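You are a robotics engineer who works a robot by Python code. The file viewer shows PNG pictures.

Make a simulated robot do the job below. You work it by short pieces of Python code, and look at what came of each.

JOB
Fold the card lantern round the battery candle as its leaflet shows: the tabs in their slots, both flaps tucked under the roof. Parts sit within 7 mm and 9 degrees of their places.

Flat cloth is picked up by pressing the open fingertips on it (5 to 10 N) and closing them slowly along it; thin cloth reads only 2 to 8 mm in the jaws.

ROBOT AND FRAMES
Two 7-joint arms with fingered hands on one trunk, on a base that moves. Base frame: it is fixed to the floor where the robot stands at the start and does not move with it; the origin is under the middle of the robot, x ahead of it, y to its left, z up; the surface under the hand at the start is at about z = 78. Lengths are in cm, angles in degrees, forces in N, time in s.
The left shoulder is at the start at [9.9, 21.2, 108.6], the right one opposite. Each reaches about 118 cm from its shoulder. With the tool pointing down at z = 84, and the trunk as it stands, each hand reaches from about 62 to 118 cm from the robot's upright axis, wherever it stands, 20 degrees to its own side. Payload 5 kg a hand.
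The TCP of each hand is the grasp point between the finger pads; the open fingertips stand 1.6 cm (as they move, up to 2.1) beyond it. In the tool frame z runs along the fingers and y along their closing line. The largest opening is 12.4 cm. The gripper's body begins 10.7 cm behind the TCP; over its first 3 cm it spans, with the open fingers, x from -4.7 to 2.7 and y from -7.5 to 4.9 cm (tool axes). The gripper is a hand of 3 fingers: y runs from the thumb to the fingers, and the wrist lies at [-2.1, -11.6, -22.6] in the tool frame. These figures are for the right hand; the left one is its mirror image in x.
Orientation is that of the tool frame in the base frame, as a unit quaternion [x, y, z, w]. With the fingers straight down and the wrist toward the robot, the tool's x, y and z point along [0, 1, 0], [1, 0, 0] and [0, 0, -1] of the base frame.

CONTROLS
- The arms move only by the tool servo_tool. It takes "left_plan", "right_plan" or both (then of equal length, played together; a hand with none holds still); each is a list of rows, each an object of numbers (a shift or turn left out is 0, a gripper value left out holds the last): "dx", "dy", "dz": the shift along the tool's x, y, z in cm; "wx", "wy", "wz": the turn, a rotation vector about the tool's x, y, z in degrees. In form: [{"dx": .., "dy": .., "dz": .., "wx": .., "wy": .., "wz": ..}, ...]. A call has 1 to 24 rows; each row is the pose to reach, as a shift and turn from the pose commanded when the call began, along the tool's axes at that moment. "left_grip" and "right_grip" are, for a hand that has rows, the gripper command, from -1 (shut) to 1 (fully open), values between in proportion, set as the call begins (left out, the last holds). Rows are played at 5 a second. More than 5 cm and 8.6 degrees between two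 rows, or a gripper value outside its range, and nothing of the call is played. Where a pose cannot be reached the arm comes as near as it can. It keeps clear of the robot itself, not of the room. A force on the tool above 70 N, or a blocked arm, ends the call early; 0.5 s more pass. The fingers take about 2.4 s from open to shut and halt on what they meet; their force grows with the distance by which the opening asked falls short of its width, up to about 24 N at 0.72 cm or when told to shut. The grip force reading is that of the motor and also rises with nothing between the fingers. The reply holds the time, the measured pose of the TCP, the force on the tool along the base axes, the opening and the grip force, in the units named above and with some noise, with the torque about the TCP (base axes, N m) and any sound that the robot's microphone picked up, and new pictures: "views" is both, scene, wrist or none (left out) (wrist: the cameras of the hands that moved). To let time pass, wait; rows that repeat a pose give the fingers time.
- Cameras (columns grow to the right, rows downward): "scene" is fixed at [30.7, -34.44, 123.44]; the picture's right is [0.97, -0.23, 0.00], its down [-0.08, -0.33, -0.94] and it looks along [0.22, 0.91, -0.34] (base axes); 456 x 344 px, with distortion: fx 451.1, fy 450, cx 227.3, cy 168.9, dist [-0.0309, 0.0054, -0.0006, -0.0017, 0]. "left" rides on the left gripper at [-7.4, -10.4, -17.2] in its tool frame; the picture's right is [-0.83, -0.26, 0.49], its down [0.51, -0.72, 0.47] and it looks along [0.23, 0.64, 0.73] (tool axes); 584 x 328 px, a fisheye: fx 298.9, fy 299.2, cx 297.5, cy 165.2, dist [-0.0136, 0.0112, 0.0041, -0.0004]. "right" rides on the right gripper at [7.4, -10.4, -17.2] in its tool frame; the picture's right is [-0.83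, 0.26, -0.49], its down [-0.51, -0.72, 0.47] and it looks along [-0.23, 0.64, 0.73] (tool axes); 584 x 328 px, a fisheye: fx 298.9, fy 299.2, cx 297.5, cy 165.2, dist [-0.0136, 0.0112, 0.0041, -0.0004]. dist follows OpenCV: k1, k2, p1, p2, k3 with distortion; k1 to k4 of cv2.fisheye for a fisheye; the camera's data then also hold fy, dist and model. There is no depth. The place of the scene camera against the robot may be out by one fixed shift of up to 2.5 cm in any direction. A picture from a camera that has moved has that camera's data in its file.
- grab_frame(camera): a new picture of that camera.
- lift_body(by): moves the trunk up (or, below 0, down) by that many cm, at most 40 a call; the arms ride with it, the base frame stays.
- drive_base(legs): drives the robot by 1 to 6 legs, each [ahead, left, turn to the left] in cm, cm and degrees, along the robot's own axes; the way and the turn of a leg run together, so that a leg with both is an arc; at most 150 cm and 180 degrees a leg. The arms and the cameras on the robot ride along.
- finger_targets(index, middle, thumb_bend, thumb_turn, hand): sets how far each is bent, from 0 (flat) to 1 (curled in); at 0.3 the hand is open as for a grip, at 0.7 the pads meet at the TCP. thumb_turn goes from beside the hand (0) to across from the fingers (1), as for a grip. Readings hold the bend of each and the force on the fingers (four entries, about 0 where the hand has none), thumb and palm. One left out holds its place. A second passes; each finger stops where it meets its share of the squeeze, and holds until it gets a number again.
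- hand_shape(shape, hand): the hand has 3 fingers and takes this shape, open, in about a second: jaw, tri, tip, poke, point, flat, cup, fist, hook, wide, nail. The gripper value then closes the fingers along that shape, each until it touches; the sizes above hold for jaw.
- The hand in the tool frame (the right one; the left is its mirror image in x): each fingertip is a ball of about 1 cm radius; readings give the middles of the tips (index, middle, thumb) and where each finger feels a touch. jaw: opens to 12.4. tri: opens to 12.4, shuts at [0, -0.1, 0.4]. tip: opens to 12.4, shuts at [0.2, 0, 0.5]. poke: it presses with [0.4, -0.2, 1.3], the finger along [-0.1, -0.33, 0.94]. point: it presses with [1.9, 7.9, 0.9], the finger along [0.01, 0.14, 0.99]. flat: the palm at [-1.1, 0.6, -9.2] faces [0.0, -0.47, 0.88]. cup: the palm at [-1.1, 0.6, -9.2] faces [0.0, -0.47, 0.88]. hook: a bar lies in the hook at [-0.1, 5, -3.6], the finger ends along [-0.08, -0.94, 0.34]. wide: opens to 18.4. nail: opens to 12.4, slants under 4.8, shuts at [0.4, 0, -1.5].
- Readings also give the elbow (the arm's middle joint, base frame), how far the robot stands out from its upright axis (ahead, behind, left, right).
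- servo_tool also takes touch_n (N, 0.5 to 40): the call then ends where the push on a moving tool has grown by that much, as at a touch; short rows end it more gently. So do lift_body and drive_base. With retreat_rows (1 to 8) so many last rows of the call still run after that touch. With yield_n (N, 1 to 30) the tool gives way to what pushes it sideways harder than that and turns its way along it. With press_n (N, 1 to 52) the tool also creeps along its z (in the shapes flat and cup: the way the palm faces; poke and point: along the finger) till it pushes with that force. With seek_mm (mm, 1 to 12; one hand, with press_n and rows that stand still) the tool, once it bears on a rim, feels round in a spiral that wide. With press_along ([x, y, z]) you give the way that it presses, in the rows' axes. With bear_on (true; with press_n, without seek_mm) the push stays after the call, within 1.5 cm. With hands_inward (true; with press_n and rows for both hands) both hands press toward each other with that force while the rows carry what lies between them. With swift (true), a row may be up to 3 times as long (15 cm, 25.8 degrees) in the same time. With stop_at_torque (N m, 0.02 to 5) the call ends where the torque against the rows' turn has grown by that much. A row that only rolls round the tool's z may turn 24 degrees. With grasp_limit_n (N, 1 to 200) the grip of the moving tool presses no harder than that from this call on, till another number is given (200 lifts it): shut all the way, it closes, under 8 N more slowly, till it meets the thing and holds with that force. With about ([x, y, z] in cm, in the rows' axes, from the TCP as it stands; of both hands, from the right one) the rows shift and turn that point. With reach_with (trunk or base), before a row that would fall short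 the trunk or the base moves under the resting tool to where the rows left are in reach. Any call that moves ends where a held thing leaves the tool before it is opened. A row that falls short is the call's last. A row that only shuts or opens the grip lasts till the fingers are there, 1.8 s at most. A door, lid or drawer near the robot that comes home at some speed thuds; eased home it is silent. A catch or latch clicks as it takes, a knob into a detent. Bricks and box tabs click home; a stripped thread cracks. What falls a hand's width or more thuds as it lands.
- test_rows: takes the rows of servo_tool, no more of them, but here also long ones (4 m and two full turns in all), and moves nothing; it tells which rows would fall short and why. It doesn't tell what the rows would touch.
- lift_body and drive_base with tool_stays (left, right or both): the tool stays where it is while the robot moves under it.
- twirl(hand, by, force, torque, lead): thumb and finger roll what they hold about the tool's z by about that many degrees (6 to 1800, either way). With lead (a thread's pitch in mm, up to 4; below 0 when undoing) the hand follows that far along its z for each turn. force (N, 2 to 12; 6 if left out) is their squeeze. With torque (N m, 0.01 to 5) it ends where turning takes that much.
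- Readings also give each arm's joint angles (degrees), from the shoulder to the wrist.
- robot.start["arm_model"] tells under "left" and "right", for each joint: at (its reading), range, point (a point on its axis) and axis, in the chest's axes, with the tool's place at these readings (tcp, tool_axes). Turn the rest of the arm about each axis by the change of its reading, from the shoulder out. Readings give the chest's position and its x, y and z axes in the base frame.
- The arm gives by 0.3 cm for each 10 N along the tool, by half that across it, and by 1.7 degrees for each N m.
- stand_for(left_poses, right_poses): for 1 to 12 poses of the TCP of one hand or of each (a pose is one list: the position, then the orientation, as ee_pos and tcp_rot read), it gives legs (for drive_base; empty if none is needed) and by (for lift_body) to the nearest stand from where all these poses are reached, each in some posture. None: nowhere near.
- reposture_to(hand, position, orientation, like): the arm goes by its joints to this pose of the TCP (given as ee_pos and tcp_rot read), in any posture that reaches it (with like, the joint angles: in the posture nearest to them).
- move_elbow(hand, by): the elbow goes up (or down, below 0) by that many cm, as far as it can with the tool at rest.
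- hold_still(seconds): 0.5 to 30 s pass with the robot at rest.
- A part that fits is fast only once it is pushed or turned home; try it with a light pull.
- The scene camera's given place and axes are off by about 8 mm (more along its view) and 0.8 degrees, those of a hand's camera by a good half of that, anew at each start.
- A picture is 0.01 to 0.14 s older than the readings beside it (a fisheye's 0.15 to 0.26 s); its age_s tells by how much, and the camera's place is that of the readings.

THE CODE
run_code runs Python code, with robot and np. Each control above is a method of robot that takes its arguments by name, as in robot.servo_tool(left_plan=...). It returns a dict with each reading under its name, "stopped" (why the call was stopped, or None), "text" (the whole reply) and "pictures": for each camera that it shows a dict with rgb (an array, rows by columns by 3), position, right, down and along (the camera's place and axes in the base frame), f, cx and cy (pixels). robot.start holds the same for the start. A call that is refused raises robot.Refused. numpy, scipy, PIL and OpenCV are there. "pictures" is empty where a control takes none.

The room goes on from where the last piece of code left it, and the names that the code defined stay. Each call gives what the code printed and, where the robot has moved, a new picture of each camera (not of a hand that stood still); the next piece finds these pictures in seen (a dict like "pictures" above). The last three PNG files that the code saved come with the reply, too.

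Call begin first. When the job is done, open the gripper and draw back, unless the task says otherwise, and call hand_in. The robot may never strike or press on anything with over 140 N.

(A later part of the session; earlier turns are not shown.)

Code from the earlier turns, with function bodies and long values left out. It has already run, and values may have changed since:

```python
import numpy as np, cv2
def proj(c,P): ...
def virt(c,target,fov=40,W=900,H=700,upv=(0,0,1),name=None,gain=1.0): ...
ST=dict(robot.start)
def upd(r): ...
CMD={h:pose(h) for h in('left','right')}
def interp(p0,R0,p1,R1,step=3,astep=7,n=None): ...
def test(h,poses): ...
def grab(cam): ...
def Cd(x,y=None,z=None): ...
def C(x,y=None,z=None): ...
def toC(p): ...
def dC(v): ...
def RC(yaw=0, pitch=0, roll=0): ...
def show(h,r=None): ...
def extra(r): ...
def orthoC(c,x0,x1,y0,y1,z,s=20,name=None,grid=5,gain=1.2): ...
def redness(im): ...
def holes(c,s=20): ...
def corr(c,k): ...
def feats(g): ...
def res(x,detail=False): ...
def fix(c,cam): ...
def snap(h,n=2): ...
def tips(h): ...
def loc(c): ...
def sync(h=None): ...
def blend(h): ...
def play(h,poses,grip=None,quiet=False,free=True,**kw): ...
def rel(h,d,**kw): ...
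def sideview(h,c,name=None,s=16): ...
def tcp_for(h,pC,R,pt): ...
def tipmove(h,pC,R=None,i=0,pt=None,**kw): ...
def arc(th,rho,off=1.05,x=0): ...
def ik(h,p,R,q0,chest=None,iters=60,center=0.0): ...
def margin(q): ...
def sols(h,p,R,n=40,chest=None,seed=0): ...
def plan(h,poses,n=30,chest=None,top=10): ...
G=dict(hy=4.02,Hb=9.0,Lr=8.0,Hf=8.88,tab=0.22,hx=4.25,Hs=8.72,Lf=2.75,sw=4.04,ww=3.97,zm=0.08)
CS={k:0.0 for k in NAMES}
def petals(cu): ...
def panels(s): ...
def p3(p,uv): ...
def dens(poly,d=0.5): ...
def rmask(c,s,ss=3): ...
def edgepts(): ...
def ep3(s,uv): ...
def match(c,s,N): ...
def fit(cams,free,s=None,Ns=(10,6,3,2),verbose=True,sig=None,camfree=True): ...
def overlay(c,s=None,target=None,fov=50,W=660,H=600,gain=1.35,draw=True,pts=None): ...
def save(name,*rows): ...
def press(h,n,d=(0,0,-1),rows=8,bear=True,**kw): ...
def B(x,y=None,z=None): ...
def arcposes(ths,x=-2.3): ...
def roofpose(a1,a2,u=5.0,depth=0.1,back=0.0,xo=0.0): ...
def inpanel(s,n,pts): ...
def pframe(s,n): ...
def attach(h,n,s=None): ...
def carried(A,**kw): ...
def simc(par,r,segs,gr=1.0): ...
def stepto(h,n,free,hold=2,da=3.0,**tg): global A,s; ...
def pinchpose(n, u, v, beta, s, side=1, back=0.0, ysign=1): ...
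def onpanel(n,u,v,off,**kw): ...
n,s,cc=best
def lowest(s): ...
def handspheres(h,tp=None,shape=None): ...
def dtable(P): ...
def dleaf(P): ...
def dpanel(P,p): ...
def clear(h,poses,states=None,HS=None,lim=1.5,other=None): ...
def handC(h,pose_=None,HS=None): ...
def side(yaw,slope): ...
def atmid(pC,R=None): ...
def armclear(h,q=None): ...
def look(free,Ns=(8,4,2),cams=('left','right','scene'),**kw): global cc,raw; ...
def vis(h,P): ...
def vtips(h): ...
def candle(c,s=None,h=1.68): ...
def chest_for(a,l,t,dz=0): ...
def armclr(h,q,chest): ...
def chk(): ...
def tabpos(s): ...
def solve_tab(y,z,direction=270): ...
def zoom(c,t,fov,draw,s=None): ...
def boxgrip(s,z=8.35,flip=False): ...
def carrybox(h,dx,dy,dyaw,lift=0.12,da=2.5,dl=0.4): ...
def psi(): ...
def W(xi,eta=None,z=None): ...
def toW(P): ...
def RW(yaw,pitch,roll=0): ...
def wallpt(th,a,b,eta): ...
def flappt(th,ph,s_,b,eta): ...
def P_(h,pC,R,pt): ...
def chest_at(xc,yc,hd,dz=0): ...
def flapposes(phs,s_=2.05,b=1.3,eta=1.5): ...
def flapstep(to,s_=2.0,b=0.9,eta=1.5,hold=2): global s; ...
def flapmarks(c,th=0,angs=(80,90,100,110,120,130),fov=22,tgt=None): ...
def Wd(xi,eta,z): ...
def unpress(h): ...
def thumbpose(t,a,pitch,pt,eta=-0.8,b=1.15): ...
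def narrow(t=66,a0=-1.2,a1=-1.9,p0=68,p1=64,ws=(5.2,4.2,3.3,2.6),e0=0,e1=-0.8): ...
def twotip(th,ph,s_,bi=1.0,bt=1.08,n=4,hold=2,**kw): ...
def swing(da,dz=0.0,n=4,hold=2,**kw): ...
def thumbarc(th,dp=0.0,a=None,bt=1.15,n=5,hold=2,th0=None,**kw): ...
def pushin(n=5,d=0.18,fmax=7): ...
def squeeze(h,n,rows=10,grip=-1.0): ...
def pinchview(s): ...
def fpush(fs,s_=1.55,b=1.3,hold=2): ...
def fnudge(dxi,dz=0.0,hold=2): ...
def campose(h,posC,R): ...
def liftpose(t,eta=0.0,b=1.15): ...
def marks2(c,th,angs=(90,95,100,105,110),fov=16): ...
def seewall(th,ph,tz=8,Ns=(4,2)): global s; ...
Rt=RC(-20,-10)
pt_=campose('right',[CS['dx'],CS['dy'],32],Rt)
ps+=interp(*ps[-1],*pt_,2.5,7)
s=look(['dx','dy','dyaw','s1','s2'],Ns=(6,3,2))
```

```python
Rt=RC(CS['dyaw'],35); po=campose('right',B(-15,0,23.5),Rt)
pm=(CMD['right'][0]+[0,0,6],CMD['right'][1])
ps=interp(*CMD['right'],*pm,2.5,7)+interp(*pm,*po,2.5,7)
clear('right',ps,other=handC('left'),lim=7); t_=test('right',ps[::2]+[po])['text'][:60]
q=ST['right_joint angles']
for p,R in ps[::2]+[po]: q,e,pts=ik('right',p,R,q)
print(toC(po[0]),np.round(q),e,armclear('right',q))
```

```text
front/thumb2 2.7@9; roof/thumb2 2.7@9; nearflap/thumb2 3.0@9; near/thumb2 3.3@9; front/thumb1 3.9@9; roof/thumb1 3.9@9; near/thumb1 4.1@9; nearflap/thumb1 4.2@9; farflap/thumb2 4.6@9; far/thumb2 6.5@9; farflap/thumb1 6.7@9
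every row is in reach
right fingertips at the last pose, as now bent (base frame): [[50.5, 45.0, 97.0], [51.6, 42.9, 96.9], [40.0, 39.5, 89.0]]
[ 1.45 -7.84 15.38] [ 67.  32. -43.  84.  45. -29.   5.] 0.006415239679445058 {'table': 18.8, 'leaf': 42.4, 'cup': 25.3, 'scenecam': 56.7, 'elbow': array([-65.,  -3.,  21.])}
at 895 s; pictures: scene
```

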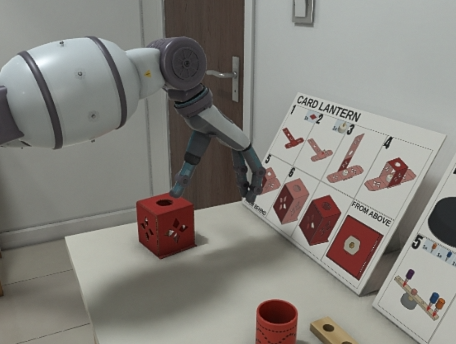

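```python
play('right',ps+[ps[-1]]*3); psO=ps; pmO=pm
raw=[snap('left',1),snap('right',6),snap('scene',1)]
s,cc=fit(raw,['dx','dy','dyaw'],dict(CS),Ns=(6,3,2)); print(toW(toC(cc[1]['position'])))
CS.update(s)
def flapview(c,side=1,tilts=(0,5,10,15),gain=2.0):
    v=virt(c,C(B(0,0,9)),13,660,600,gain=gain); im=v['rgb'].copy(); raw_=im.copy()
    P=panels(CS)['roof']; h=p3(P,P['holes'][0])+[0,0,0.1]
    cv2.polylines(im,[np.round(proj(v,C(h))*16).astype(np.int32)],True,(0,255,0),1,cv2.LINE_AA,shift=4)
    for t in tilts:
        for e0,e1 in((1.5,2.3),(-1.5,-2.3)):
            a=proj(v,C(flappt(90.5,89.5+t,G['Lf'],0.1,e0))); b=proj(v,C(flappt(90.5,89.5+t,G['Lf'],0.1,e1)))
            cv2.line(im,tuple(int(k) for k in a),tuple(int(k) for k in b),(0,255,255),1,cv2.LINE_AA); cv2.putText(im,str(t),(int(b[0])+3,int(b[1])+3),0,.35,(0,255,255),1)
    return im,raw_
save('a.png',list(flapview(cc[1])))
```

```text
right t 897.7 pC [ 1.31 -7.92 15.31] z [ 0.57 -0.05 -0.82] y [ 0.82 -0.08  0.57] F [-0.91 -0.41  0.1 ] w 12.08 ff [0.1, 0.0, 0.0, 0.0, 0.1, 0.1] q [ 67  31 -42  85  44 -29   5] stop None
fit dx=-1.27(0.07) dy=-0.14(0.08) dyaw=-5.26(0.24) n [0, 113, 166]
[-19.15  -0.4   22.96]
at 898 s; pictures: scene, right, a.png
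```

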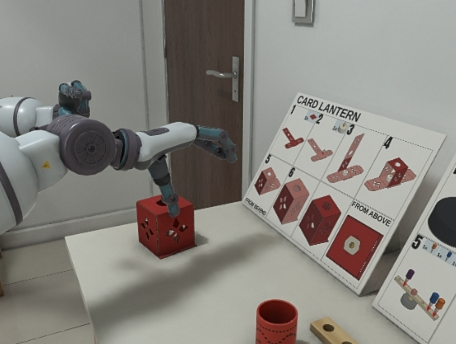

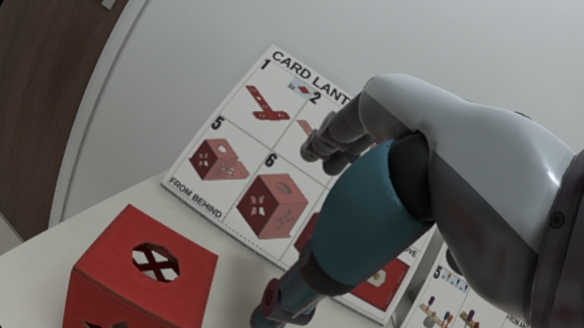

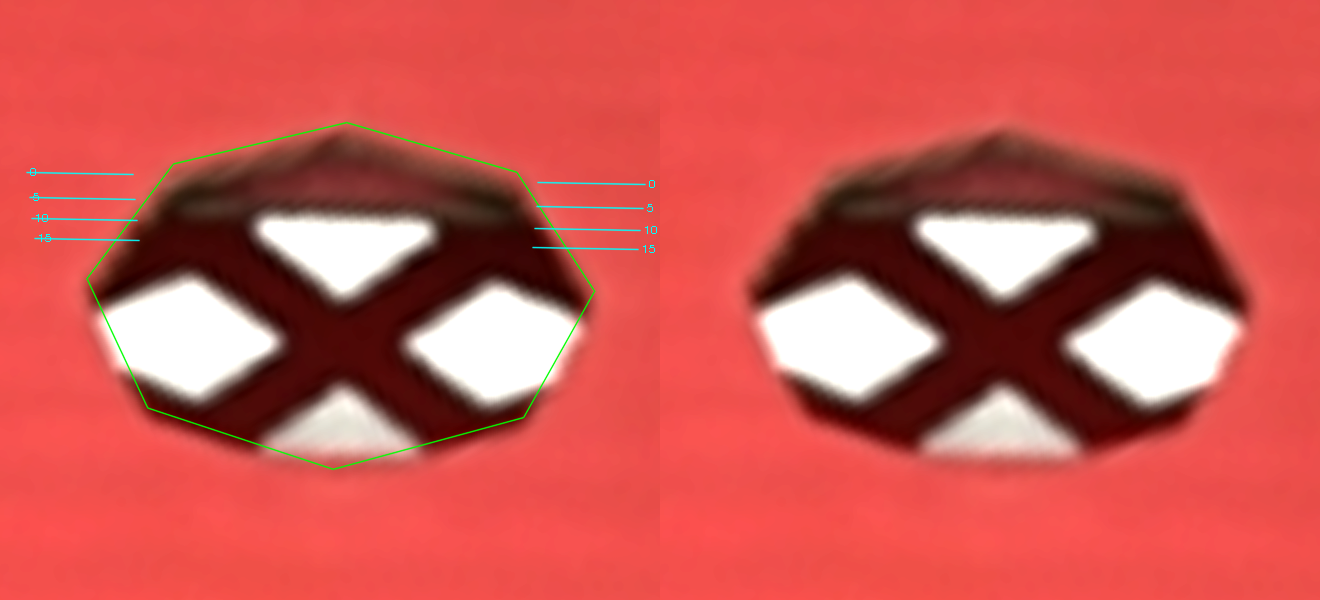

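```python
rel('right',[0,-2,8],step=2,hold=0,quiet=True)
ps=interp(*CMD['right'],C(-26,-6,27),RC(-20,20),3,7); clear('right',ps,other=handC('left'),lim=7)
play('right',ps+[ps[-1]],grip=1.0)
upd(robot.hand_shape(shape='jaw',hand='left'))
play('left',[CMD['left']]*4,grip=1.0,free=False)
upd(robot.hold_still(seconds=20))
raw=[snap('left',1),snap('right',4),snap('scene',6)]
s,cc=fit(raw,['dx','dy','dyaw','s1','s2','a1','a2','a3'],dict(CS),Ns=(6,3,2))
print(armclear('left'),armclear('right'))
a=robot.start['pictures']['scene']['rgb']; b=np.asarray(robot.grab_frame(camera='scene')['pictures']['scene']['rgb'])
big=lambda im: cv2.resize(np.asarray(im).astype(np.uint8),(660,498),interpolation=cv2.INTER_CUBIC)
save('a.png',[big(a),big(b)],[overlay(cc[1],s,target=B(0,0,4),fov=22,draw=False,gain=1.5),overlay(cc[2],s,target=B(0,0,4),fov=12,draw=False,gain=1.5)])
```

```text
all clear
right t 901.9 pC [-26.25  -5.97  27.04] z [ 0.32 -0.12 -0.94] y [ 0.88 -0.32  0.34] F [-0.82  0.57  1.  ] w 12.08 ff [0.0, 0.0, 0.0, 0.0, 0.1, 0.0] q [ 56  57 -28 126  40 -65  36] stop None
left t 903.9 pC [-4.36 25.87 21.89] z [-0.19 -0.95 -0.25] y [-0.05 -0.24  0.97] F [ 0.24  1.24 -0.3 ] w 12.27 ff [0.0, 0.0, 0.1, 0.0, 0.0, 0.0] q [ 39  40 -22  96 -20  47  75] stop None
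fit dx=-1.22(0.08) dy=-0.15(0.10) dyaw=-5.28(0.27) s1=89.32(0.30) s2=89.57(0.56) a1=90.73(0.18) a2=89.52(0.48) a3=90.07(0.72) n [0, 256, 188]
{'table': 34.0, 'leaf': 47.9, 'cup': 76.8, 'scenecam': 125.7, 'elbow': array([-24.,  85.,  15.])} {'table': 42.8, 'leaf': 71.7, 'cup': 50.1, 'scenecam': 54.8, 'elbow': array([-85.,  -9.,  28.])}
at 924 s; pictures: scene, right, left, a.png
```

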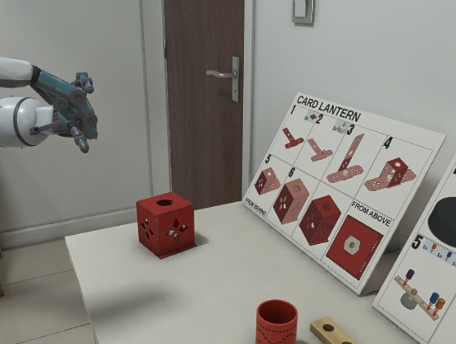

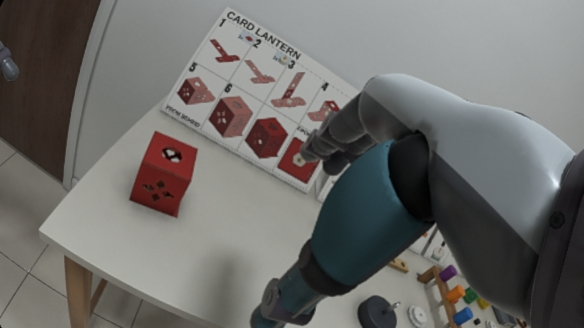

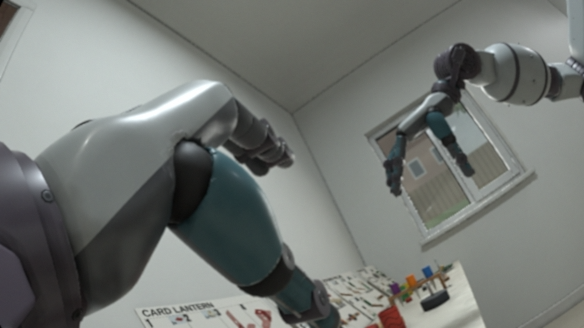

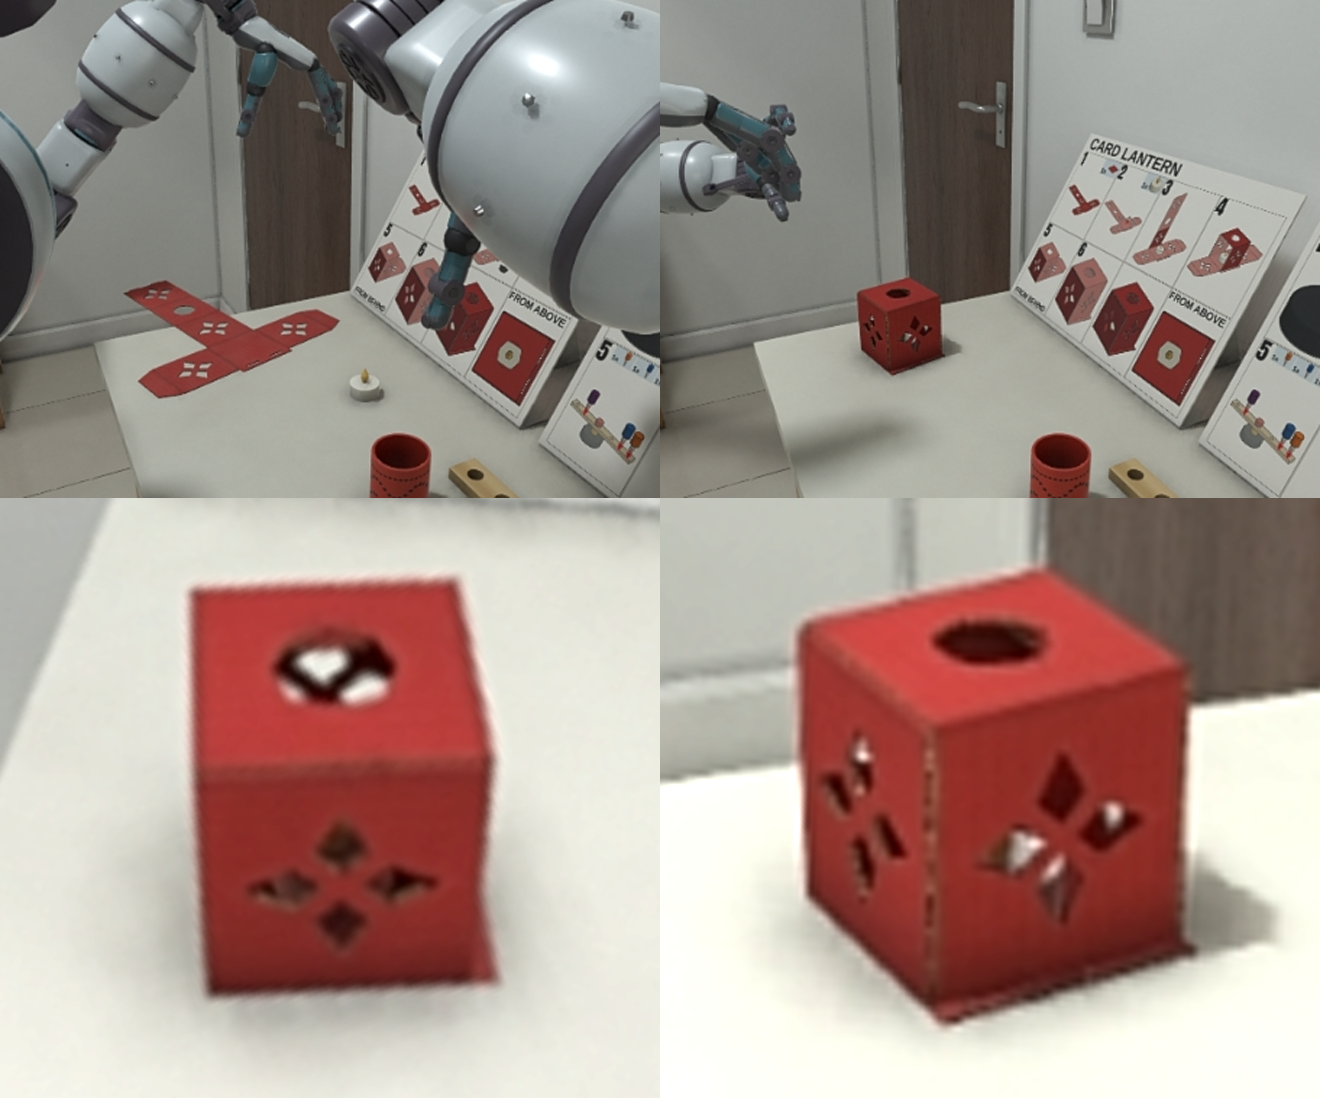

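Request:
hand_in()

```text
Handed in.
```

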